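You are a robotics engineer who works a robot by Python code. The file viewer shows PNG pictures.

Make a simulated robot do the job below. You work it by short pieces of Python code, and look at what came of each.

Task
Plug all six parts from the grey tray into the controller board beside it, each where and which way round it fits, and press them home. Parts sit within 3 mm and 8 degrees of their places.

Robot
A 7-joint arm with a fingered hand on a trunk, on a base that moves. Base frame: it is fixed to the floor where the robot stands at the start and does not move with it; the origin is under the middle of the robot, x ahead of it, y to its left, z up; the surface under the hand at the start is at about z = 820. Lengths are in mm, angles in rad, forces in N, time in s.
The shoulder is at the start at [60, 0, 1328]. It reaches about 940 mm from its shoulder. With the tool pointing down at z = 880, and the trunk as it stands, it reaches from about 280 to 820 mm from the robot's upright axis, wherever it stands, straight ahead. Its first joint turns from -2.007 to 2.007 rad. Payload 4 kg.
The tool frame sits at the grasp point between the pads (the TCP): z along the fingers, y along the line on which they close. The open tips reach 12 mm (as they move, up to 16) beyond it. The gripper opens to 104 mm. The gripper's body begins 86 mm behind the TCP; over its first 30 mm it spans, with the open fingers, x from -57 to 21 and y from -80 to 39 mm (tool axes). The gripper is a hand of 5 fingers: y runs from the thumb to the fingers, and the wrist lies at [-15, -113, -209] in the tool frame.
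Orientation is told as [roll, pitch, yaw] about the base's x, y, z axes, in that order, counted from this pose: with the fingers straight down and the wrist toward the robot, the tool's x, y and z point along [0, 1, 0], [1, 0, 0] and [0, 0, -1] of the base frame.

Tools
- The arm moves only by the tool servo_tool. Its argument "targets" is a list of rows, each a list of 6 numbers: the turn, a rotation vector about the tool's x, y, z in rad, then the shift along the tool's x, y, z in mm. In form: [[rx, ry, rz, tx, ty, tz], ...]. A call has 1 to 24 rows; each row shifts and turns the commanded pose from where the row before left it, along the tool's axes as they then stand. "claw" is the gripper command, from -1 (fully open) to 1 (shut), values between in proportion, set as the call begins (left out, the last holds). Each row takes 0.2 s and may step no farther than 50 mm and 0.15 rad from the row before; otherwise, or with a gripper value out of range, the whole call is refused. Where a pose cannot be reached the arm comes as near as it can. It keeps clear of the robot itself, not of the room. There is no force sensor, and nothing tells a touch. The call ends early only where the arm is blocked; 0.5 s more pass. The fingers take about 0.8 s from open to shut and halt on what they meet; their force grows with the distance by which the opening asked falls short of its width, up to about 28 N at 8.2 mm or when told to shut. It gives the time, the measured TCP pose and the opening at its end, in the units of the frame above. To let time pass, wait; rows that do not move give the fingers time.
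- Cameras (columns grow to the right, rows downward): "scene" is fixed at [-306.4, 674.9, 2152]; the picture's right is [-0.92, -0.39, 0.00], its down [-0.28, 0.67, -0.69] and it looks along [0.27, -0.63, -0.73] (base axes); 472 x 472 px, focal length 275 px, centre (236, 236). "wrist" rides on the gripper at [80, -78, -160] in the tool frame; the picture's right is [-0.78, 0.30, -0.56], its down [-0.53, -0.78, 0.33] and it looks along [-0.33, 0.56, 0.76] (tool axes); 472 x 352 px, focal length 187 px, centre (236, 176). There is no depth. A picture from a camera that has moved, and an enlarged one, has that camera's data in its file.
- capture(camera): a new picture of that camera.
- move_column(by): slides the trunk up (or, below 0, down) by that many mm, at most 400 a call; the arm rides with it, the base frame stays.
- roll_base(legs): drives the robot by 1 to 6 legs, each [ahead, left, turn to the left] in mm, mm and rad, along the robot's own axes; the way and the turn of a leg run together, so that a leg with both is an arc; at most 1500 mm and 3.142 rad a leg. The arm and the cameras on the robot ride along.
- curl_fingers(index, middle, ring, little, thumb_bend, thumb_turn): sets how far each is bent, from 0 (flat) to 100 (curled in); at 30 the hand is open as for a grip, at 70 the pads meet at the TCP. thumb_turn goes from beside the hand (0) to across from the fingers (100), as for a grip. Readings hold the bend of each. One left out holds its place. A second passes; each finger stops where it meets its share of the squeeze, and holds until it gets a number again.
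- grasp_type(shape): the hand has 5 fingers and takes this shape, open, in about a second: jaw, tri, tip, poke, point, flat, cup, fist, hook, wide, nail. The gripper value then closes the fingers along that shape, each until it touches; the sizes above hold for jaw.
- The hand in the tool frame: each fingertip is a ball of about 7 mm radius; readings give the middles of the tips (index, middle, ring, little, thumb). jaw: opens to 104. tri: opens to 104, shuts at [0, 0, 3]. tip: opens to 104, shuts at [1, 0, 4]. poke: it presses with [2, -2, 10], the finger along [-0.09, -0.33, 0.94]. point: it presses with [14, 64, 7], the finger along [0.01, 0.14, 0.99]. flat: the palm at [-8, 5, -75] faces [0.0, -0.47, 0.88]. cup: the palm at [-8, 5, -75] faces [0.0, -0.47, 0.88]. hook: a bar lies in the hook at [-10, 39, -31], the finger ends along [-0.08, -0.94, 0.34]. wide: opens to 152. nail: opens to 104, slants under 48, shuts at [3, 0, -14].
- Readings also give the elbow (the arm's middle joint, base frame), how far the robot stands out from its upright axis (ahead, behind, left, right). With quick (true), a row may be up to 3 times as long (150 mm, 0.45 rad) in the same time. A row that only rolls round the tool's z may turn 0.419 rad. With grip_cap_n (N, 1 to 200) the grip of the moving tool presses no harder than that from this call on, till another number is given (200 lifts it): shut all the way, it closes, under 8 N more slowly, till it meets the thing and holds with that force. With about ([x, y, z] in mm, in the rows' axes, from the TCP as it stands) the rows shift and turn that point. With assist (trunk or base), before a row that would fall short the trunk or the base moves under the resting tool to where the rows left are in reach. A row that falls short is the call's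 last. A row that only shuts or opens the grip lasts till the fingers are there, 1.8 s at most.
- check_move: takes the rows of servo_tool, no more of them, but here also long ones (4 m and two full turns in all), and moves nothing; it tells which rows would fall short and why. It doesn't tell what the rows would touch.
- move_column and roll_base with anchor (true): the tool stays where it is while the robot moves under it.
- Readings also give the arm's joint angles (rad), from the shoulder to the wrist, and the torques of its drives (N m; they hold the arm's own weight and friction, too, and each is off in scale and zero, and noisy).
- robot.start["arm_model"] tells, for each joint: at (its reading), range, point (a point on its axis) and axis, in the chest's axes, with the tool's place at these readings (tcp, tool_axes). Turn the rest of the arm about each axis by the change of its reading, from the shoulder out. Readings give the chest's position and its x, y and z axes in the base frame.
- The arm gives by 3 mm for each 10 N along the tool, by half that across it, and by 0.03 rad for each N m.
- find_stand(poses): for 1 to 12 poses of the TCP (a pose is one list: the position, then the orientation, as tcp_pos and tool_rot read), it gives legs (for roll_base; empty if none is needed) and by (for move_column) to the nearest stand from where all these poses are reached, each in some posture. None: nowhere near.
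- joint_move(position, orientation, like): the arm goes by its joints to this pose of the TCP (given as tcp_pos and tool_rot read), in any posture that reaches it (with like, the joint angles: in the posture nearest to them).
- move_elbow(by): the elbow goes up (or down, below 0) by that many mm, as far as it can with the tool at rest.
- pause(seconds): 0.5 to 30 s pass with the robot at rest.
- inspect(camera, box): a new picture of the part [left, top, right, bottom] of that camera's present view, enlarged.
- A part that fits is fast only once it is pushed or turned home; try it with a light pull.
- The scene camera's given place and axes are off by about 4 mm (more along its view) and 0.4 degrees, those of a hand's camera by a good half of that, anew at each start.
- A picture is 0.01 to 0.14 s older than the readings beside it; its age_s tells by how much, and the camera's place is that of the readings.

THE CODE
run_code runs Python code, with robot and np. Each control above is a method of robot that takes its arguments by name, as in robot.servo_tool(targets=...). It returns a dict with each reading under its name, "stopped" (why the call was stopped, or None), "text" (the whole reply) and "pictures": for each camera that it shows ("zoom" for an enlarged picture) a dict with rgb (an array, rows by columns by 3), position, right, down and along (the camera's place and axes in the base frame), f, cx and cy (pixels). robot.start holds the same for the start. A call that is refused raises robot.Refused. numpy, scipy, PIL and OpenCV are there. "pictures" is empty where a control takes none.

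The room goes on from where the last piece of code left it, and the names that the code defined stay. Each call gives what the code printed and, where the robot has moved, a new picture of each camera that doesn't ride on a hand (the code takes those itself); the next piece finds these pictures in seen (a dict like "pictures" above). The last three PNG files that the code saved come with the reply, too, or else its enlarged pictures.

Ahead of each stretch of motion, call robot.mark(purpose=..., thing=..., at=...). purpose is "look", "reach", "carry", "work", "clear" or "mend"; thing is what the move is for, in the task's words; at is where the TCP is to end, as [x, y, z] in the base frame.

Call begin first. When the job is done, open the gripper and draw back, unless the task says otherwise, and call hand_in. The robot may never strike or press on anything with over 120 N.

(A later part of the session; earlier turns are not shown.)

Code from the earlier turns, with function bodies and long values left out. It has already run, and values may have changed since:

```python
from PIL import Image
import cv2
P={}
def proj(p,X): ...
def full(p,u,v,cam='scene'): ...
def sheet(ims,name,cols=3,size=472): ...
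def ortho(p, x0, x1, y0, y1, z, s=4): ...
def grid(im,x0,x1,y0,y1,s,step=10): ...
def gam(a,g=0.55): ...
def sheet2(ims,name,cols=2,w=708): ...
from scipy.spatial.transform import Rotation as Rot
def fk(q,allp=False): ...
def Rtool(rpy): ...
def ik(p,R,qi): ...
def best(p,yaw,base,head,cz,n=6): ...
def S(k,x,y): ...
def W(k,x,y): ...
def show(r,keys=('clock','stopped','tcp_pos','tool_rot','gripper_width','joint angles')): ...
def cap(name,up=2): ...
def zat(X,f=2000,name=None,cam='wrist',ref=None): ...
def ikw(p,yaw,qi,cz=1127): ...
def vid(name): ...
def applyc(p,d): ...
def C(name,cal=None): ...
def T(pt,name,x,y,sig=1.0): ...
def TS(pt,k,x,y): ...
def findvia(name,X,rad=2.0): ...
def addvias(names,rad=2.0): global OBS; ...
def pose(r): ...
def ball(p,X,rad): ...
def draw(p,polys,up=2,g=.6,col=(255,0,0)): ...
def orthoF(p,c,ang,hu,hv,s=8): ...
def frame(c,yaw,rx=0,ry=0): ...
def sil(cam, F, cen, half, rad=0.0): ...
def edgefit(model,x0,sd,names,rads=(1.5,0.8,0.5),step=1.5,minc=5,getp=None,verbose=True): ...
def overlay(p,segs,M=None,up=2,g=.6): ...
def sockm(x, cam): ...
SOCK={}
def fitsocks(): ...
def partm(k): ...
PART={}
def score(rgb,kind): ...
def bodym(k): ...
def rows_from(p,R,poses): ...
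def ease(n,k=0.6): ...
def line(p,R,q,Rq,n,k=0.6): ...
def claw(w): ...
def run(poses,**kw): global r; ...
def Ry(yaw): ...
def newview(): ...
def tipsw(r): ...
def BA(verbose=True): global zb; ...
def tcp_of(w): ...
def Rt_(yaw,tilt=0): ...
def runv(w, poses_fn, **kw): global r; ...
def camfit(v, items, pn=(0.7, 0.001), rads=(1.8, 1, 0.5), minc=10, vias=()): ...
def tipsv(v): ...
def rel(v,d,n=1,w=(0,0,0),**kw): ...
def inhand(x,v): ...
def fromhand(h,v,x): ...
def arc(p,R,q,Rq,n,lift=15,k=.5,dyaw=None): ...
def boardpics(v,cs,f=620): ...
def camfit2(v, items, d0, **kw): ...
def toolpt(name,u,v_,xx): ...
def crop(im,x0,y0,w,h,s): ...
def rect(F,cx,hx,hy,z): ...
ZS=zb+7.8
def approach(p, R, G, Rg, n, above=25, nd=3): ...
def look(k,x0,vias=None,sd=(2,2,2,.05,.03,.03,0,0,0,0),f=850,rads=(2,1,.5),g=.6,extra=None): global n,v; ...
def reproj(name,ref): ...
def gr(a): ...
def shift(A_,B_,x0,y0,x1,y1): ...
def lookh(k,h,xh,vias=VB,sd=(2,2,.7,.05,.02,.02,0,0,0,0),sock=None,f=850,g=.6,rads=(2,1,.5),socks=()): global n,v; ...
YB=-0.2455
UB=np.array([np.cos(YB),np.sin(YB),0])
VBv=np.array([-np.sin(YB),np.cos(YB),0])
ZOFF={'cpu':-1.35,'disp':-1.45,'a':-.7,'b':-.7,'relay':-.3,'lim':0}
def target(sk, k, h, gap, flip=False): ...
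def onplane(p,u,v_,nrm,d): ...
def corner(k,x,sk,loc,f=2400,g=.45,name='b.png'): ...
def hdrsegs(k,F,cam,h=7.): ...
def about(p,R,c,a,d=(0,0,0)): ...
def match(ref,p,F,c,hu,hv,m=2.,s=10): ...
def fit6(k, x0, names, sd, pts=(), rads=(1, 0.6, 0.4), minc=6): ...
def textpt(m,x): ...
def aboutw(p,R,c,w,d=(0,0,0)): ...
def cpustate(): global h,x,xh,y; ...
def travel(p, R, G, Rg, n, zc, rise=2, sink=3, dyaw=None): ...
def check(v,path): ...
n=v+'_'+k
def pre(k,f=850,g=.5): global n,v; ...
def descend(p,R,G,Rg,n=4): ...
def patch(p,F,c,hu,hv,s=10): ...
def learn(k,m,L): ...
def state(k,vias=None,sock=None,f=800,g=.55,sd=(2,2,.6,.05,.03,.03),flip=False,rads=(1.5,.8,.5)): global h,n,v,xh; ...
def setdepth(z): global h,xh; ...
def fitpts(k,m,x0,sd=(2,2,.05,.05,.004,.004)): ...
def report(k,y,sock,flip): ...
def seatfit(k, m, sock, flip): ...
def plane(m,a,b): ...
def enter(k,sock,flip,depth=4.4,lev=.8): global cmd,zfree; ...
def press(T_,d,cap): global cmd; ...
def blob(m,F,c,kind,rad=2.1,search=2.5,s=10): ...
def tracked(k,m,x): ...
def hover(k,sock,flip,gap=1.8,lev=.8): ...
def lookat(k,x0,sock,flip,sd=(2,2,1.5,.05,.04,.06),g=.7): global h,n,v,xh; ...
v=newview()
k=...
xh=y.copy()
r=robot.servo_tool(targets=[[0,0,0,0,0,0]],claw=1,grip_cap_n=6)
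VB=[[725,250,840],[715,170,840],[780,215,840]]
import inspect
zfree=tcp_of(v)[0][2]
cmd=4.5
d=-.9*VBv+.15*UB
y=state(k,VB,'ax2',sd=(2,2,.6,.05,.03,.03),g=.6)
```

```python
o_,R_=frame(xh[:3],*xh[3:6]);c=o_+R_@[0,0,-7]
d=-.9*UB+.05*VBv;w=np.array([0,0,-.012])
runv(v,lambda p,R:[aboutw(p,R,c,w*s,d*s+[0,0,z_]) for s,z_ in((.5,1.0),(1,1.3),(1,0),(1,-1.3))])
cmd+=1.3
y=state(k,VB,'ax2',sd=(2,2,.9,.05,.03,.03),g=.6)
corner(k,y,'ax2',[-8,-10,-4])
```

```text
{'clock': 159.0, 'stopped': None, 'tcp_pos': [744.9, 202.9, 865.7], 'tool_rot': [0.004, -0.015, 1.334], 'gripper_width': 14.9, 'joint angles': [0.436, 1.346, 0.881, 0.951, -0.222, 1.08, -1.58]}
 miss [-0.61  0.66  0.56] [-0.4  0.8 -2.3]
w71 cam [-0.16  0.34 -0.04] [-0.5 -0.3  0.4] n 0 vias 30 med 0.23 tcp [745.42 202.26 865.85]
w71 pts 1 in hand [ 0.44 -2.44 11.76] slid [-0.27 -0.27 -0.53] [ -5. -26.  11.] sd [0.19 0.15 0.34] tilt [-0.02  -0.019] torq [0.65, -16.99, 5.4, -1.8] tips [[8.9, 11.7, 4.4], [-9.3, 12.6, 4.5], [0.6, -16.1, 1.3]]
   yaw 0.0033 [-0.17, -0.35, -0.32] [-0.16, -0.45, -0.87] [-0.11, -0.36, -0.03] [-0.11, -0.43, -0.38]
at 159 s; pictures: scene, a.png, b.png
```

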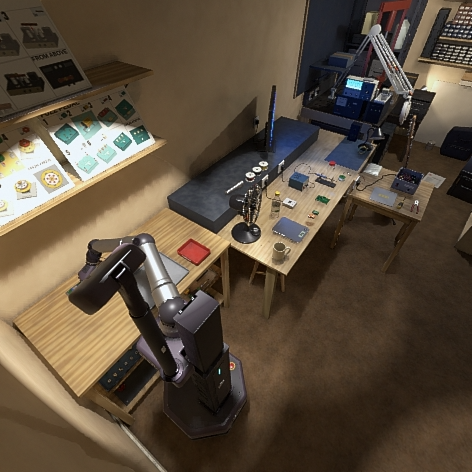

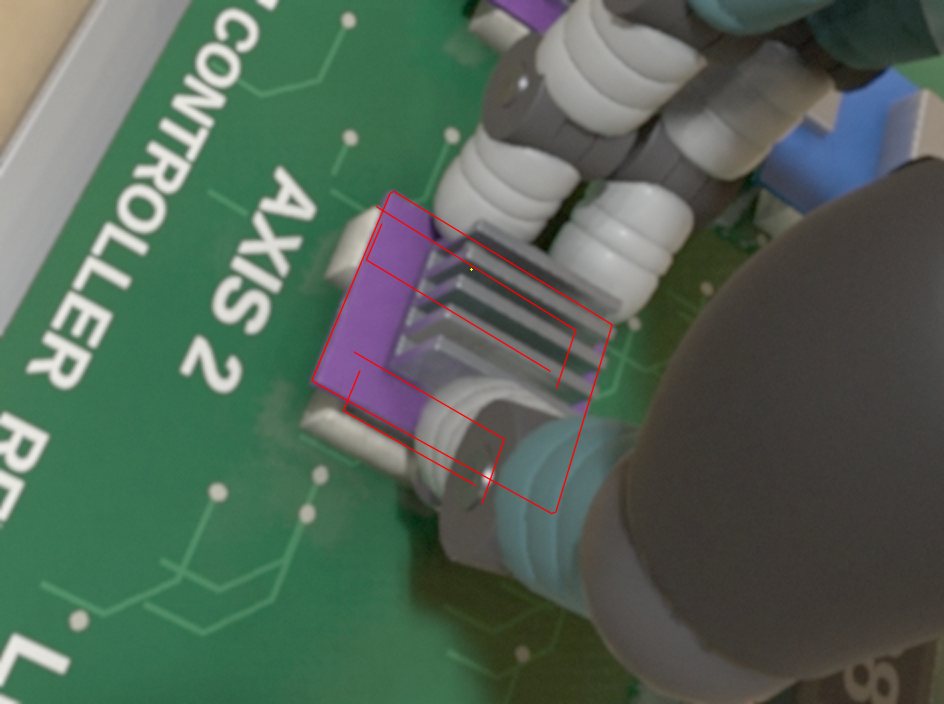

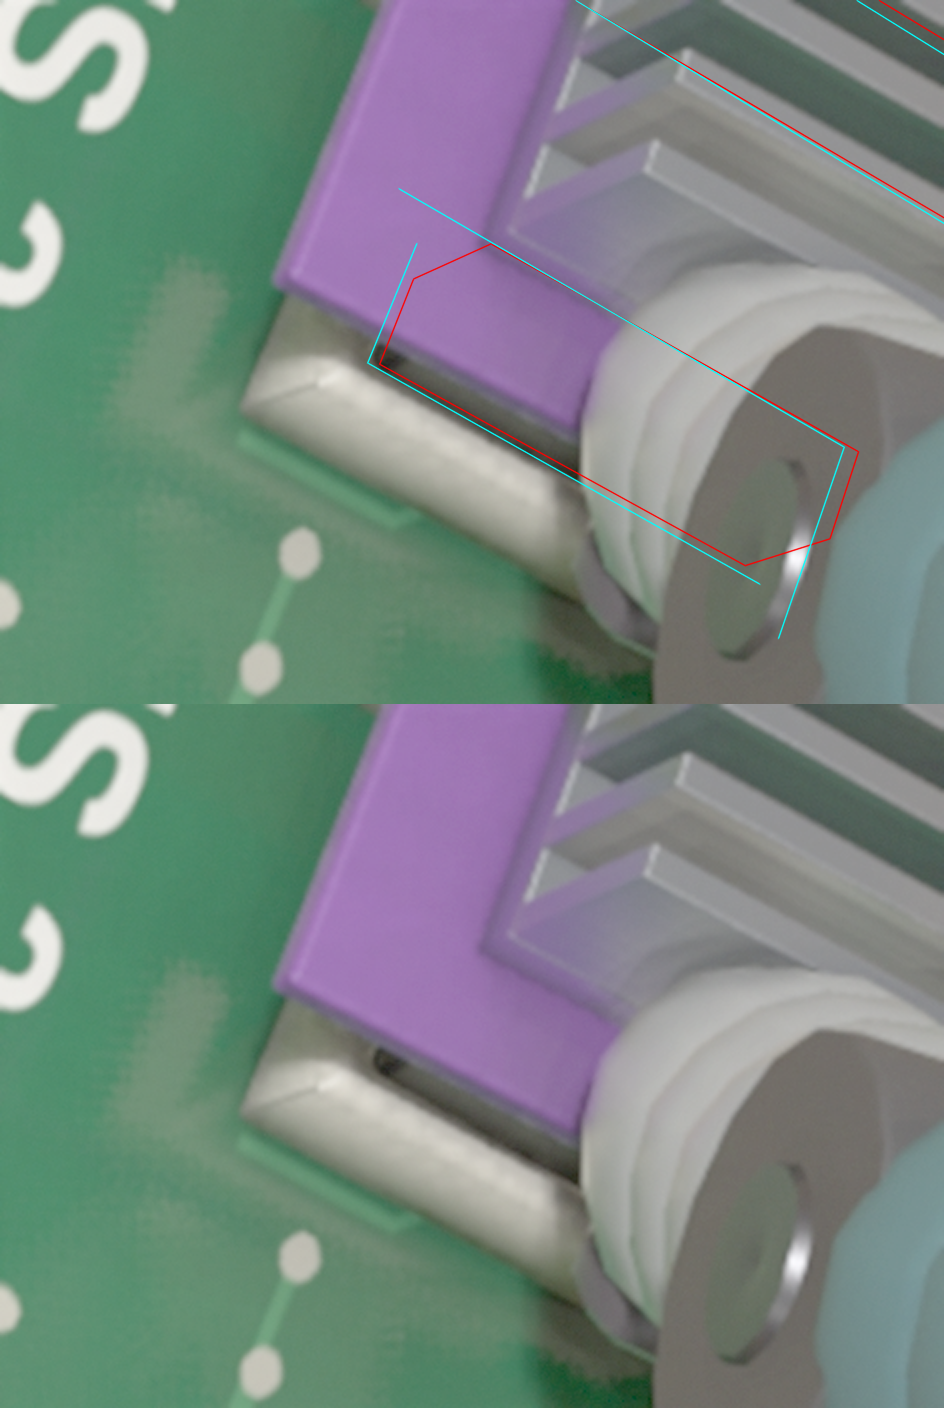

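```python
print(SOCK['ax1'],SOCK['ax2'],r['fingertips'])
def crop(q,X,hw=110,hh=75,g=.4):
    p=P[q];u_,v_=proj(p,np.array(X,float));a=p['rgb'].astype(float)/255
    a=a[int(v_-hh):int(v_+hh),int(u_-hw):int(u_+hw)]
    return (np.clip(a/np.percentile(a,98),0,1)**g*255).astype(np.uint8)
def sp(s):return np.array([*SOCK[s][:2],ZS])-6*UB-10*VBv
try:
    sheet2([crop('w61_z',sp('ax1')),crop('w62_z',sp('ax1')),crop('w70_z',sp('ax2')),crop('w71_z',sp('ax2')),crop('w68_z',sp('ax2')),crop('w69_z',sp('ax2'))],'a.png',cols=2,w=700)
except Exception as e:print(e)
```

```text
[ 7.60501254e+02  2.63434352e+02  8.46718300e+02 -2.45626550e-01
  1.90000000e+01  3.40000000e+01  2.40000000e+01  9.00000000e+00
  1.70000000e+00] [ 7.44776848e+02  2.00334934e+02  8.46873230e+02 -2.44854360e-01
  1.90000000e+01  3.40000000e+01  2.40000000e+01  9.00000000e+00
  1.70000000e+00] [[8.9, 11.7, 4.4], [-9.3, 12.6, 4.5], [-26.6, -3.5, -65.4], [-37.5, -5.9, -70.4], [0.6, -16.1, 1.3]]
at 159 s; pictures: a.png
```

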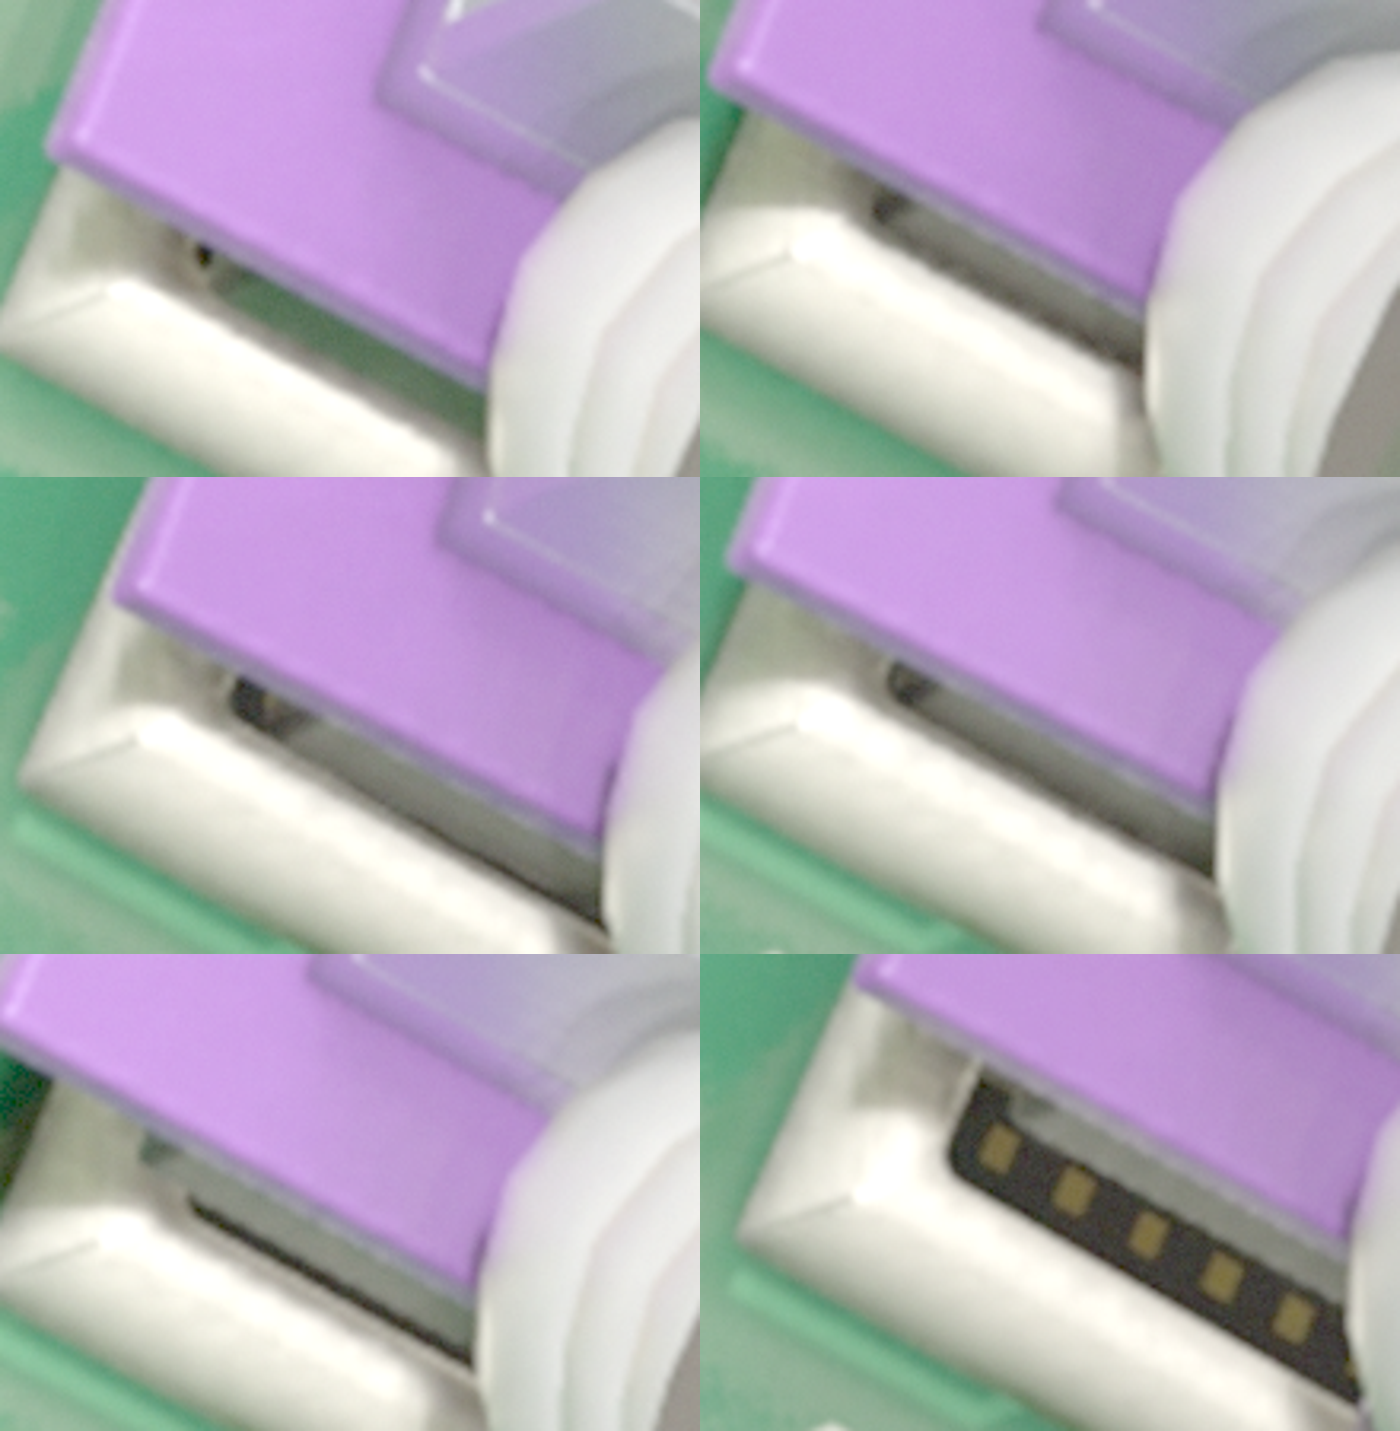

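```python
for w_,kk,s_ in(('w61','b','ax1'),('w62','b','ax1'),('w63','b','ax1'),('w69','a','ax2'),('w70','a','ax2'),('w71','a','ax2')):
    x0=PART[kk].copy();x0[:2]=SOCK[s_][:2];x0[2]=tcp_of(w_)[0][2]-12.3;x0[3]=YB;x0[4:6]=0
    m=w_+'_'+kk;y_=x0
    for it in range(2):
        pts=tracked(kk,m,y_);y_,s=fit6(kk,y_,[m],(2,2,2,.05,.02,.02),pts,rads=(2,1.2,.8,.5))
    print(w_,tcp_of(w_)[0].round(2),'in hand',inhand(y_,w_)[0].round(2),s[:3].round(2),len(pts));report(kk,y_,s_,False)
    if 'b'==kk or True: seatfit(kk,m,s_,False)
```

```text
w61 [759.6  263.91 868.51] in hand [-0.68 -2.2  12.32] [0.19 0.15 0.37] 1
   yaw 0.0048 tilt [-0.003  0.01 ] pins [[-0.69, -1.54, 1.49], [-0.69, -1.68, 1.77], [-0.6, -1.56, 1.6], [-0.6, -1.65, 1.78]]
   seat: marks 0 underside over rim 0.5 uv [0. 0.]
w62 [760.05 264.83 865.76] in hand [-0.42 -1.8  11.98] [0.2  0.17 0.38] 1
   yaw 0.0104 tilt [0.018 0.018] pins [[-0.82, 0.14, -0.84], [-0.82, -0.17, -0.3], [-0.63, 0.09, -1.08], [-0.62, -0.11, -0.73]]
   seat: marks 0 underside over rim 0.5 uv [0. 0.]
w63 [761.1  265.19 858.27] in hand [-0.23 -2.29 10.4 ] [0.2  0.17 0.38] 1
   yaw -0.0056 tilt [ 0.005 -0.007] pins [[0.39, -0.08, -6.53], [0.39, 0.08, -6.73], [0.28, -0.05, -6.65], [0.28, 0.05, -6.79]]
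   seat: marks 1 underside over rim 0.37 uv [ 0.13 -0.11]
w69 [746.25 202.71 869.95] in hand [ 1.06 -2.03 12.84] [0.2  0.16 0.39] 1
   yaw 0.0108 tilt [0.018 0.007] pins [[-0.37, 1.11, 2.69], [-0.37, 0.8, 2.89], [-0.16, 1.06, 2.39], [-0.16, 0.86, 2.51]]
   seat: marks 0 underside over rim 0.5 uv [0. 0.]
w70 [746.35 201.99 866.44] in hand [ 0.85 -2.32 11.97] [0.2  0.16 0.36] 1
   yaw 0.0291 tilt [-0.026  0.007] pins [[-0.05, 0.04, -0.38], [-0.04, -0.8, -0.16], [0.51, -0.09, 0.16], [0.52, -0.64, 0.3]]
   seat: marks 0 underside over rim 0.5 uv [0. 0.]
w71 [745.42 202.26 865.85] in hand [ 0.52 -2.52 11.57] [0.2  0.16 0.37] 1
   yaw 0.0036 tilt [-0.019 -0.018] pins [[-0.26, -0.42, -0.13], [-0.25, -0.53, -0.65], [-0.19, -0.43, 0.14], [-0.19, -0.5, -0.2]]
   seat: marks 1 underside over rim 1.33 uv [ 1.57 -1.35]
at 159 s; pictures: none, as the robot has not moved
```

```python
d=.55*VBv
runv(v,lambda p,R:[(p+d*s+[0,0,z_],R) for s,z_ in((.8,.8),(1,.3),(1,-1.2),(1,-3.2),(1,-5.2),(1,-7))],claw=1,grip_cap_n=10)
cmd+=7
y=state(k,VB,'ax2',sd=(1,1,2,.03,.03,.03),g=.6,rads=(2.5,1.5,.8,.5))
corner(k,y,'ax2',[-8,-10,-4])
```

```text
{'clock': 160.5, 'stopped': None, 'tcp_pos': [746.9, 201.5, 862.9], 'tool_rot': [0.002, -0.015, 1.334], 'gripper_width': 13.5, 'joint angles': [0.433, 1.353, 0.88, 0.944, -0.222, 1.079, -1.583]}
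 miss [ 1.34 -1.29  4.05] [-0.5  0.3 -0. ]
w72 cam [-0.12 -0.68 -0.54] [ 1.5 -0.1 -0.4] n 0 vias 28 med 0.25 tcp [745.78 202.3  863.14]
w72 pts 1 in hand [ 0.68 -2.17 11.52] slid [ 0.23  0.27 -0.24] [16. 18. 20.] sd [0.2  0.16 0.36] tilt [-0.037 -0.002] torq [0.35, -13.62, 3.79, -1.05] tips [[8.3, 12.7, 4.2], [-8.3, 12.2, 4.2], [-0.2, -14.5, 2.4]]
   yaw -0.0174 [-0.0, -0.39, -3.19] [-0.0, 0.11, -3.24] [-0.34, -0.29, -2.49] [-0.33, 0.04, -2.52]
at 161 s; pictures: scene, a.png, b.png
```

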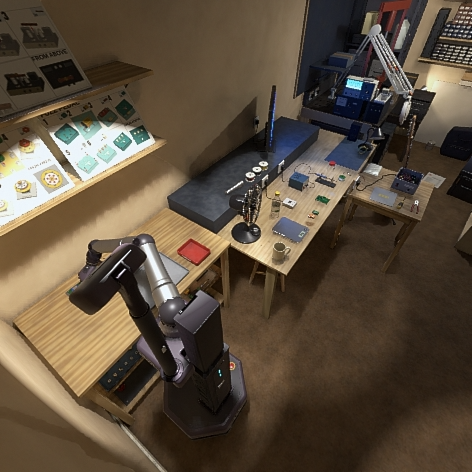

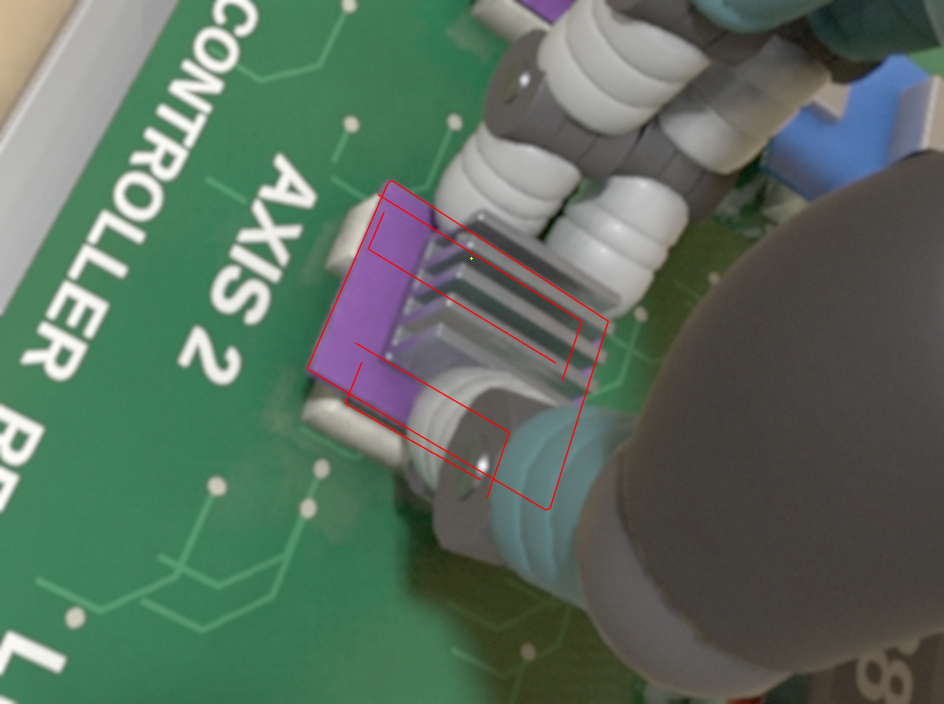

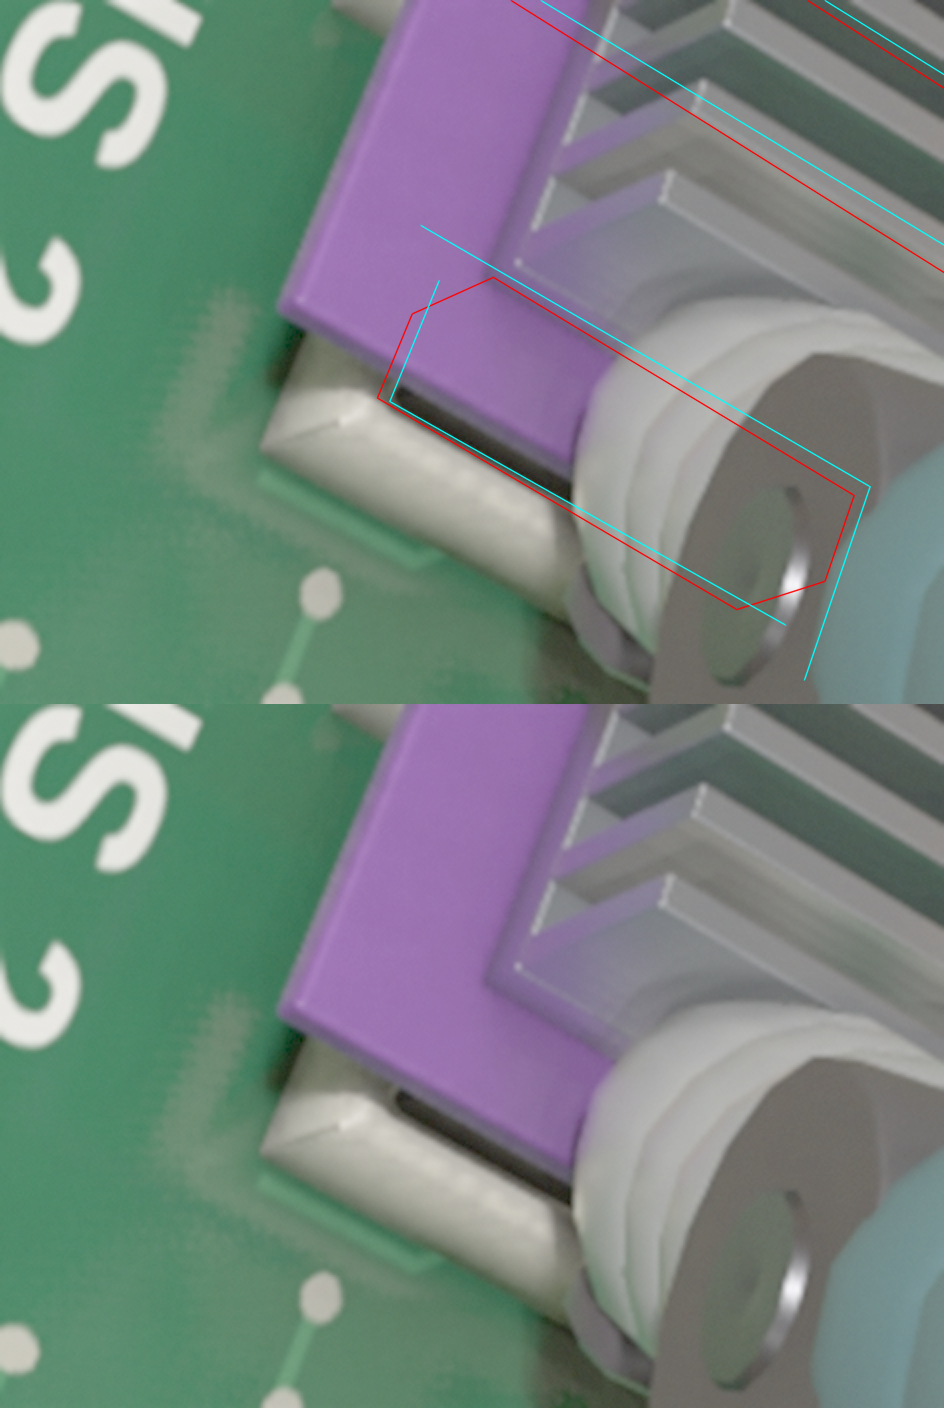

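```python
cmd+=12
runv(v,lambda p,R:[(p+[0,0,-12*s],R) for s in(.15,.4,.65,.88,1)],claw=1,grip_cap_n=15)
x0=PART[k].copy();x0[:2]=SOCK['ax2'][:2];x0[2]=ZS+.3-ZOFF[k];x0[3]=YB;x0[4:6]=0
y=lookat(k,x0,'ax2',False,sd=(.3,.3,1.5,.02,.02,.02),g=.6)
over=cmd-(zfree-tcp_of(v)[0][2]);print('over',over,tcp_of(v)[0]);z1=seatfit(k,n,'ax2',False)[2];y1=y.copy();n1=n
corner(k,y,'ax2',[-8,-10,-4])
```

```text
{'clock': 161.8, 'stopped': None, 'tcp_pos': [747.2, 201.0, 858.5], 'tool_rot': [-0.002, -0.021, 1.331], 'gripper_width': 13.8, 'joint angles': [0.429, 1.367, 0.878, 0.934, -0.222, 1.075, -1.59]}
 miss [ 1.42 -1.3   7.36] [ 5.  -4.2 -2. ]
w73 cam [-1.51 -0.25 -0.16] [-0.1  0.3  1.2] n 0 vias 24 med 0.28 tcp [746.19 202.4  858.34]
pts 1 in hand [ 1.16 -2.74 10.25] torq [-0.78, -6.38, -0.54, 0.9] tips [[9.6, 11.5, 4.0], [-7.7, 11.2, 3.3], [0.1, -16.5, 2.1]]
   yaw -0.0142 tilt [-0.002 -0.002] pins [[-0.11, -0.41, -6.42], [-0.11, 0.0, -6.46], [-0.38, -0.34, -6.39], [-0.38, -0.07, -6.42]]
over 13.191749684057687 [746.18720662 202.40018145 858.34397115]
   seat: marks 1 underside over rim 0.29 uv [-0.12  0.09]
at 162 s; pictures: scene, a.png, b.png
```

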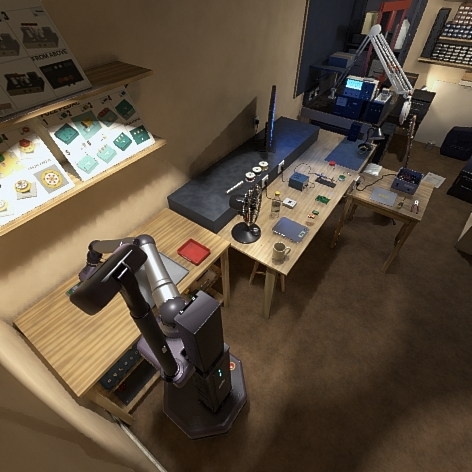

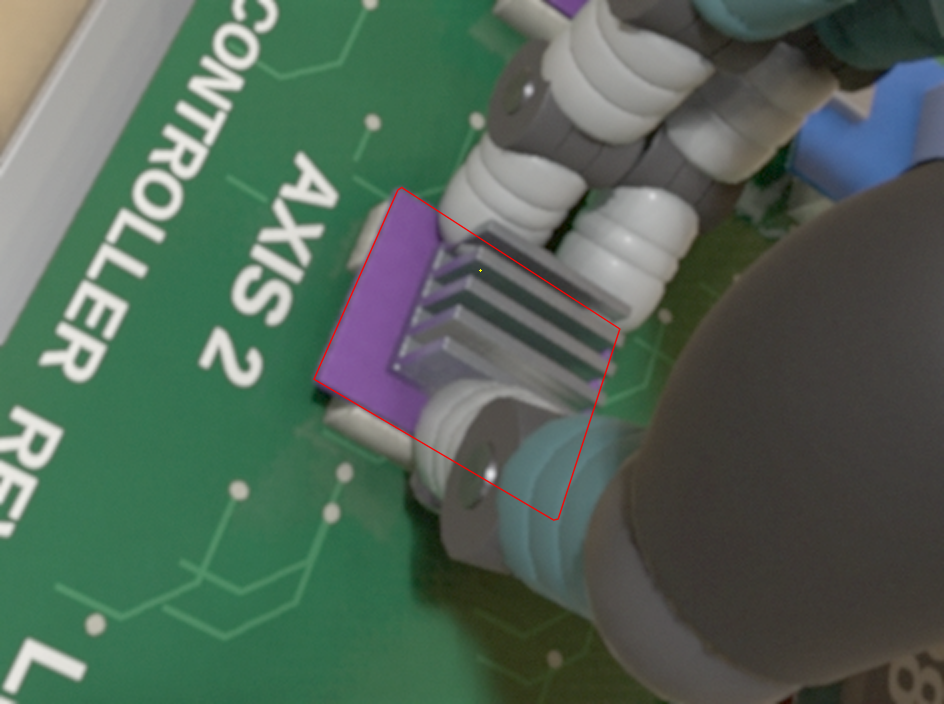

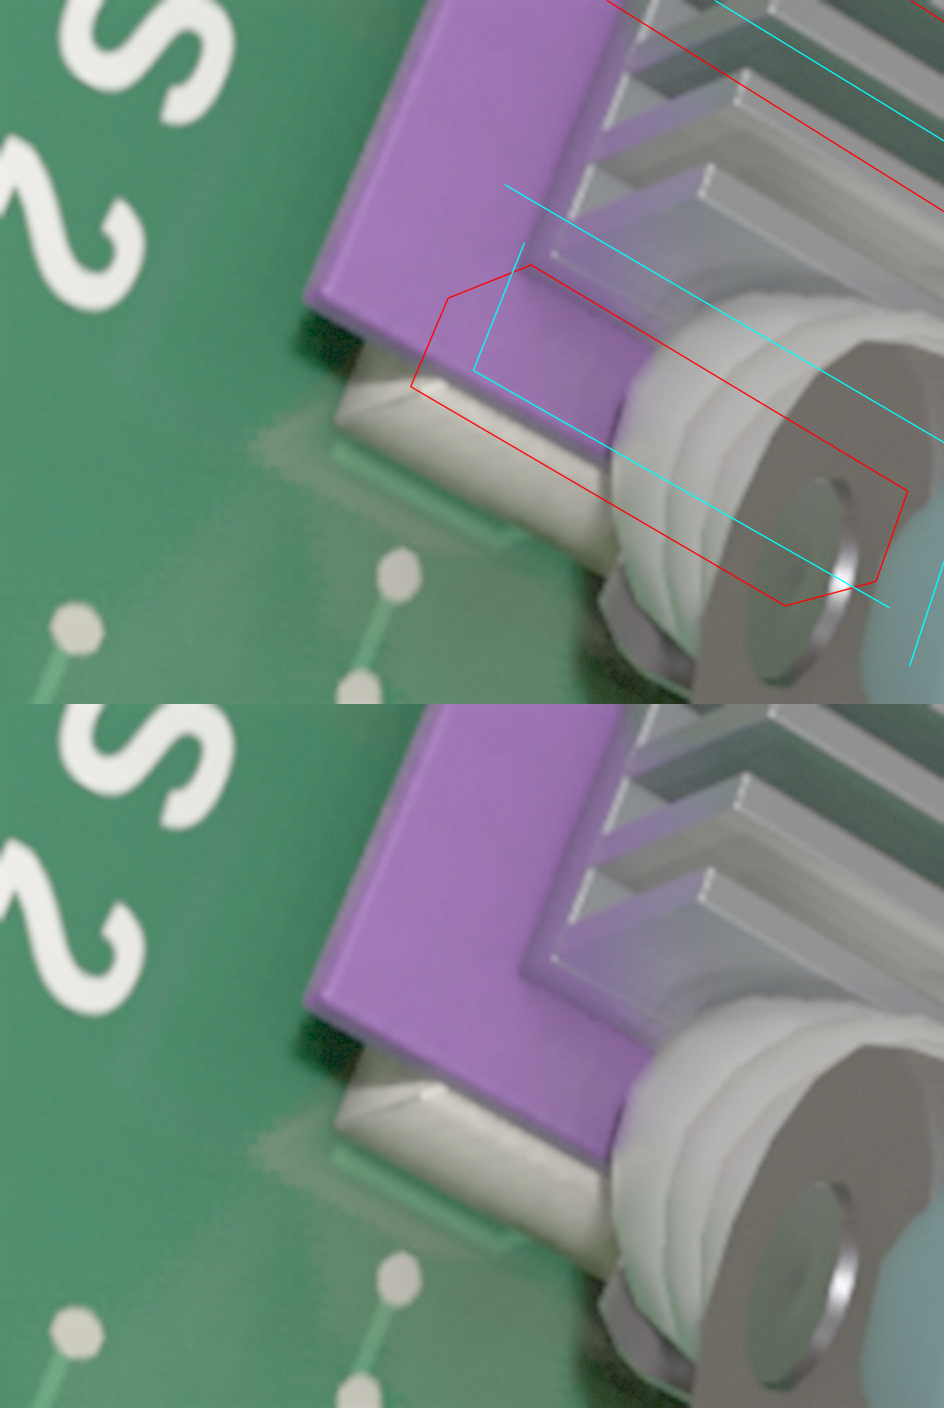

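```python
rel(v,[0,0,over+3],3)
y=lookat(k,x0,'ax2',False,sd=(.3,.3,1.5,.02,.02,.02),g=.6)
z2=seatfit(k,n,'ax2',False)[2];print('rise',z2-z1,y[2]-y1[2],tcp_of(v)[0])
corner(k,y,'ax2',[-8,-10,-4])
```

```text
{'clock': 162.6, 'stopped': None, 'tcp_pos': [747.9, 203.3, 859.2], 'tool_rot': [0.003, -0.012, 1.333], 'gripper_width': 13.0, 'joint angles': [0.431, 1.353, 0.876, 0.946, -0.222, 1.077, -1.581]}
 miss [  1.71   0.9  -15.34] [-7.2  7.2  0.3]
w74 cam [-0.65  0.27  0.09] [-0.7 -0.2  0.8] n 0 vias 25 med 0.26 tcp [745.98 202.64 859.77]
pts 1 in hand [ 0.87 -2.85 11.73] torq [0.24, -19.2, 7.42, -1.66] tips [[8.2, 11.2, 4.2], [-7.7, 11.2, 3.3], [0.1, -15.9, 3.7]]
   yaw -0.0128 tilt [-0.003  0.001] pins [[-0.16, -0.38, -6.5], [-0.15, -0.01, -6.48], [-0.4, -0.31, -6.43], [-0.4, -0.07, -6.42]]
   seat: marks 1 underside over rim 0.31 uv [-0.13  0.1 ]
rise 0.02136893443196186 -0.03393980073133207 [745.98457967 202.63818578 859.76549781]
at 163 s; pictures: scene, a.png, b.png
```

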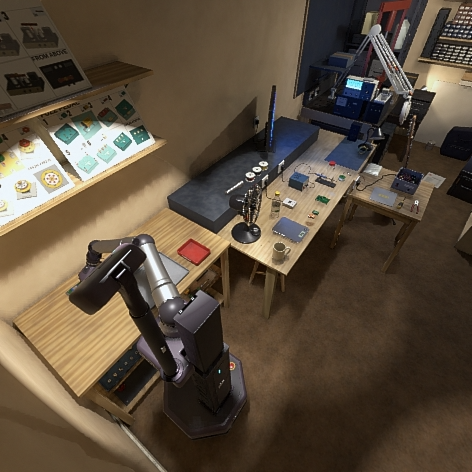

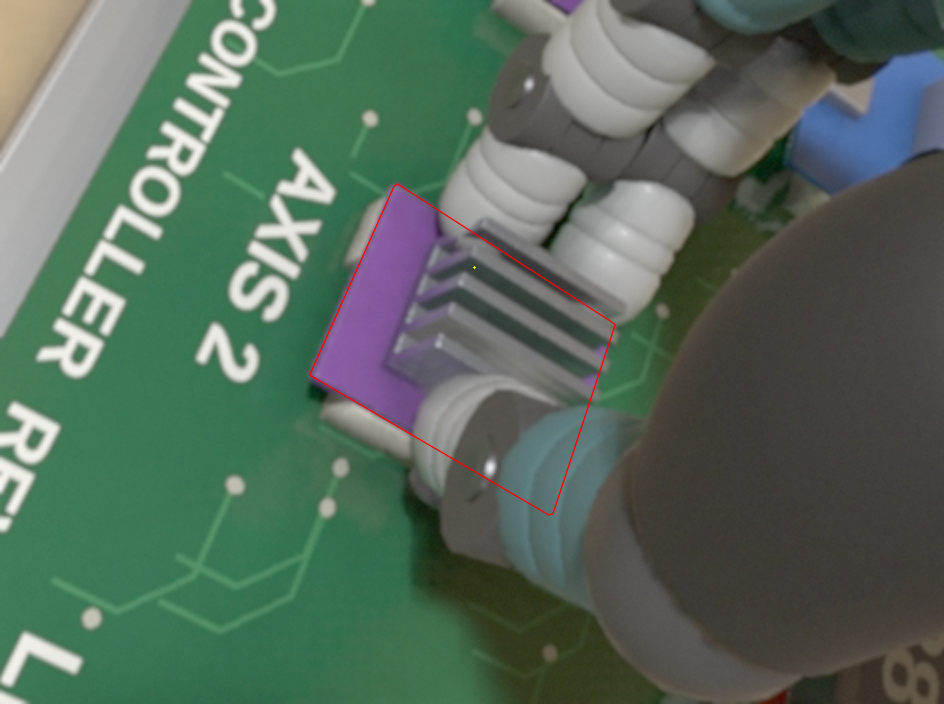

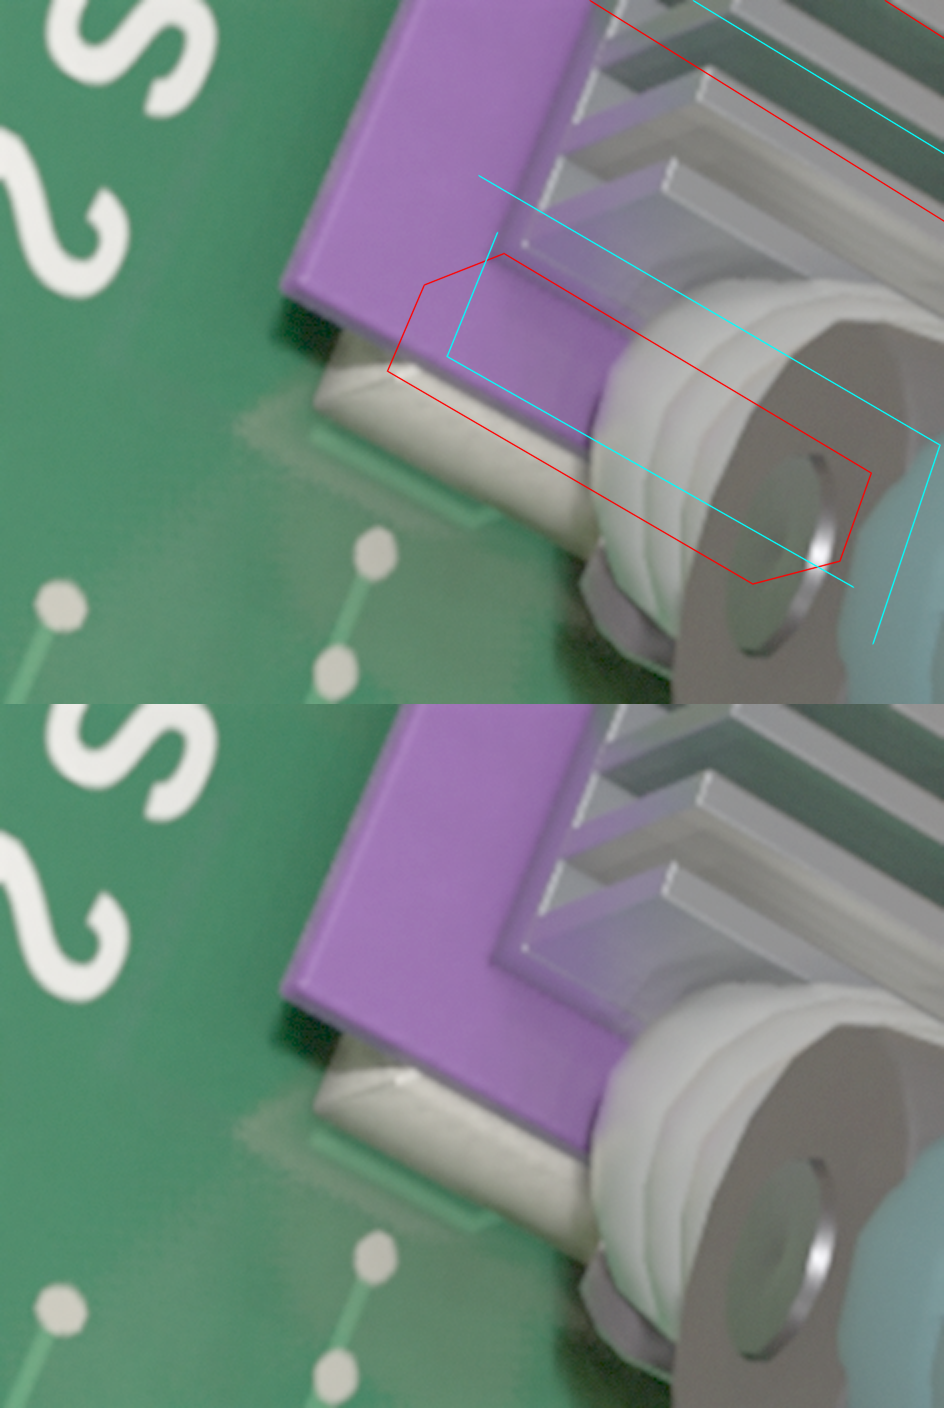

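```python
p0,R0=tcp_of(v);cam=C(v)
def viewfrom(pn,Rn):
    q=dict(cam);M=Rn@R0.T
    q['position']=pn+M@(np.array(cam['position'])-p0)
    for a in('right','down','along'):q[a]=M@np.array(cam[a])
    return q
ims=[]
for du,dv,dz,dy in((-30,0,120,0),(-40,-60,120,-.5),(-60,-80,120,-.9),(-70,-60,130,-1.3),(30,40,130,0),(-20,-90,130,-.7)):
    q=viewfrom(p0+du*UB+dv*VBv+[0,0,dz],Rot.from_euler('z',dy).as_matrix()@R0)
    a=np.ascontiguousarray(P['w55']['rgb']).copy()
    for s in SOCK:
        uv=proj(q,np.array([*SOCK[s][:2],852.]));cv2.circle(a,tuple(int(t) for t in uv),12,(255,0,0),1);cv2.putText(a,s,tuple(int(t) for t in uv),0,.35,(255,255,0),1)
    ims.append(a)
sheet2(ims,'a.png',cols=2,w=708)
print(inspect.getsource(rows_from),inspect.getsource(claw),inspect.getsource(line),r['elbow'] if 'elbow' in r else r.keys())
```

```text
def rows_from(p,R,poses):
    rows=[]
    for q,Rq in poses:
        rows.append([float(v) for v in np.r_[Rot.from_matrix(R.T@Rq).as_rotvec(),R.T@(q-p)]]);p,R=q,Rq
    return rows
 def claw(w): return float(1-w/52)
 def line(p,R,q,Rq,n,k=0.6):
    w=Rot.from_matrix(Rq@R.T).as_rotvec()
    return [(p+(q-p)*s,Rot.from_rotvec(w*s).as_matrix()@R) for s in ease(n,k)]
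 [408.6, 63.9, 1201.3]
at 163 s; pictures: a.png
```

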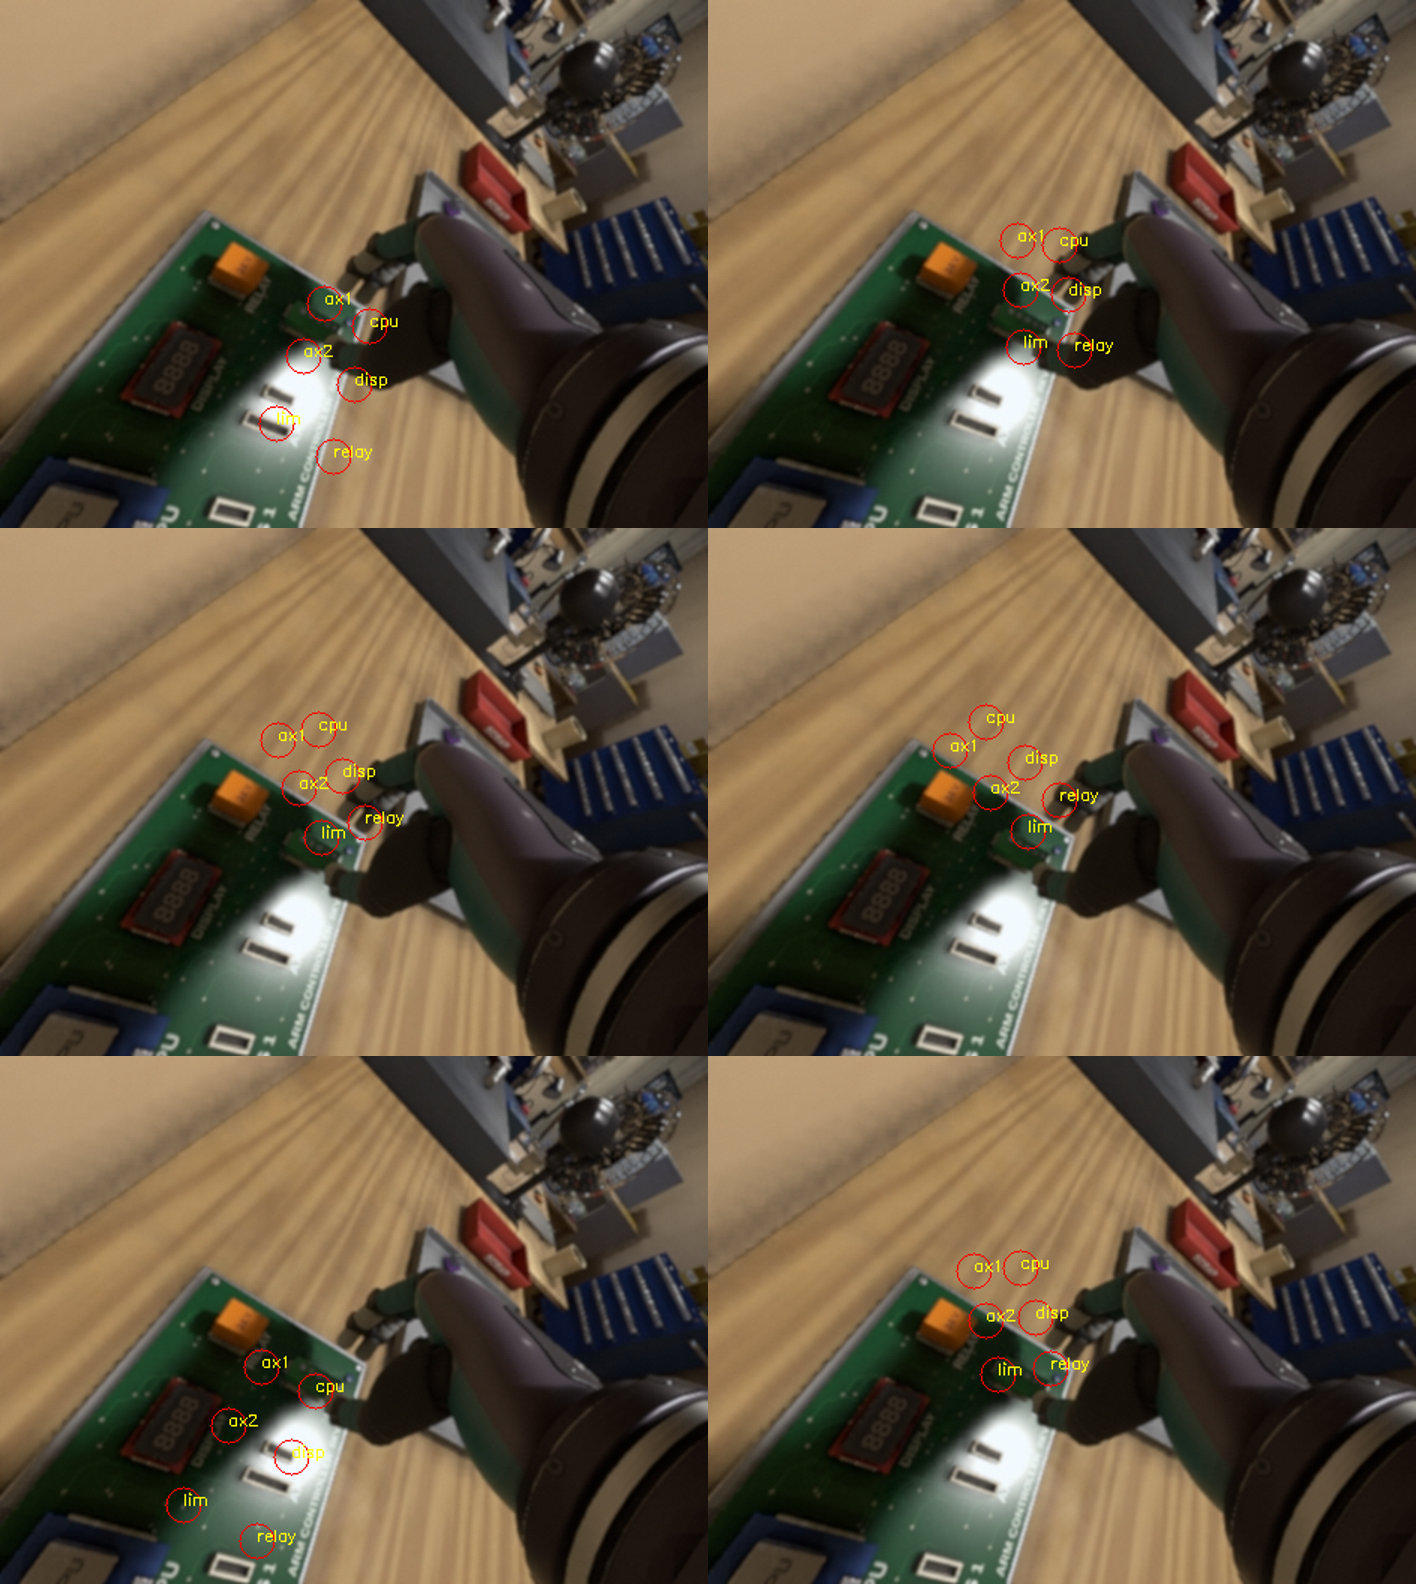

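```python
pe=p0-45*UB-90*VBv+[0,0,125];Re=Rot.from_euler('z',-.9).as_matrix()@R0
pm=p0+[0,0,45]
def away(p,R):
    wv=Rot.from_matrix(Re@R.T).as_rotvec();out=[]
    for s in(.07,.2,.35,.5,.65,.8,.93,1):
        q=p+(pe-p)*s;q[2]=p[2]+(pe[2]-p[2])*(1-(1-s)**2);out.append((q,Rot.from_rotvec(wv*s).as_matrix()@R))
    return out
up=[(p0+[0,0,z_],R0) for z_ in(6,22,45)]
ck=robot.check_move(targets=rows_from(p0,R0,up+away(pm,R0)));print(ck['text'][:400])
```

```text
every row is in reach
fingertips at the last pose, as now bent (base frame): [[687.0, 138.0, 983.0], [694.0, 124.0, 983.0], [687.0, 100.0, 1052.0], [689.0, 90.0, 1056.0], [666.0, 119.0, 983.0]]
at 163 s; pictures: scene
```

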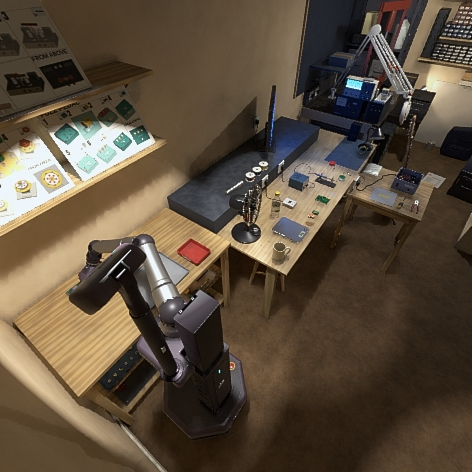

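```python
robot.mark(purpose='clear',thing='axis driver 2',at=[round(float(a),1) for a in pe])
r=robot.servo_tool(targets=[[0,0,0,0,0,0]],claw=claw(28));show(r)
assert r['gripper_width']>22
runv((p0,R0),lambda p,R:up)
runv((pm,R0),away,claw=-1)
v=newview();camfit(v,[],pn=(.9,.001),rads=(1.8,1.2,.8),vias=boardpics(v,VB))
ims=[]
for s in SOCK:
    zat([*SOCK[s][:2],852],1100,v+'_'+s,ref=P[v]);ims.append(draw(P[v+'_'+s],[],g=.7))
sheet2(ims,'a.png',cols=2,w=708)
Image.fromarray(draw(P[v],[],g=.8)).save('b.png')
```

```text
{'clock': 164.1, 'stopped': None, 'tcp_pos': [746.4, 202.2, 860.7], 'tool_rot': [0.002, -0.016, 1.333], 'gripper_width': 27.2, 'joint angles': [0.433, 1.351, 0.876, 0.949, -0.22, 1.077, -1.583]}
{'clock': 165.4, 'stopped': None, 'tcp_pos': [746.8, 201.6, 907.4], 'tool_rot': [0.002, -0.016, 1.333], 'gripper_width': 27.2, 'joint angles': [0.45, 1.286, 0.916, 0.962, -0.229, 1.127, -1.536]}
 miss [ 0.82 -1.04  2.63] [  12.4  -12.2 1333. ]
{'clock': 167.6, 'stopped': None, 'tcp_pos': [679.3, 126.2, 985.5], 'tool_rot': [0.003, -0.017, 0.436], 'gripper_width': 103.0, 'joint angles': [0.752, 0.794, 0.792, 1.588, -0.031, 0.494, -0.902]}
 miss [-1.16 -0.07  0.73] [-1.100e+00 -1.860e+01  1.336e+03]
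w75 cam [-0.39 -1.32 -0.22] [-0.5  0.7 -0. ] n 0 vias 82 med 0.34 tcp [679.31 126.31 986.24]
at 168 s; pictures: scene, a.png, b.png
```

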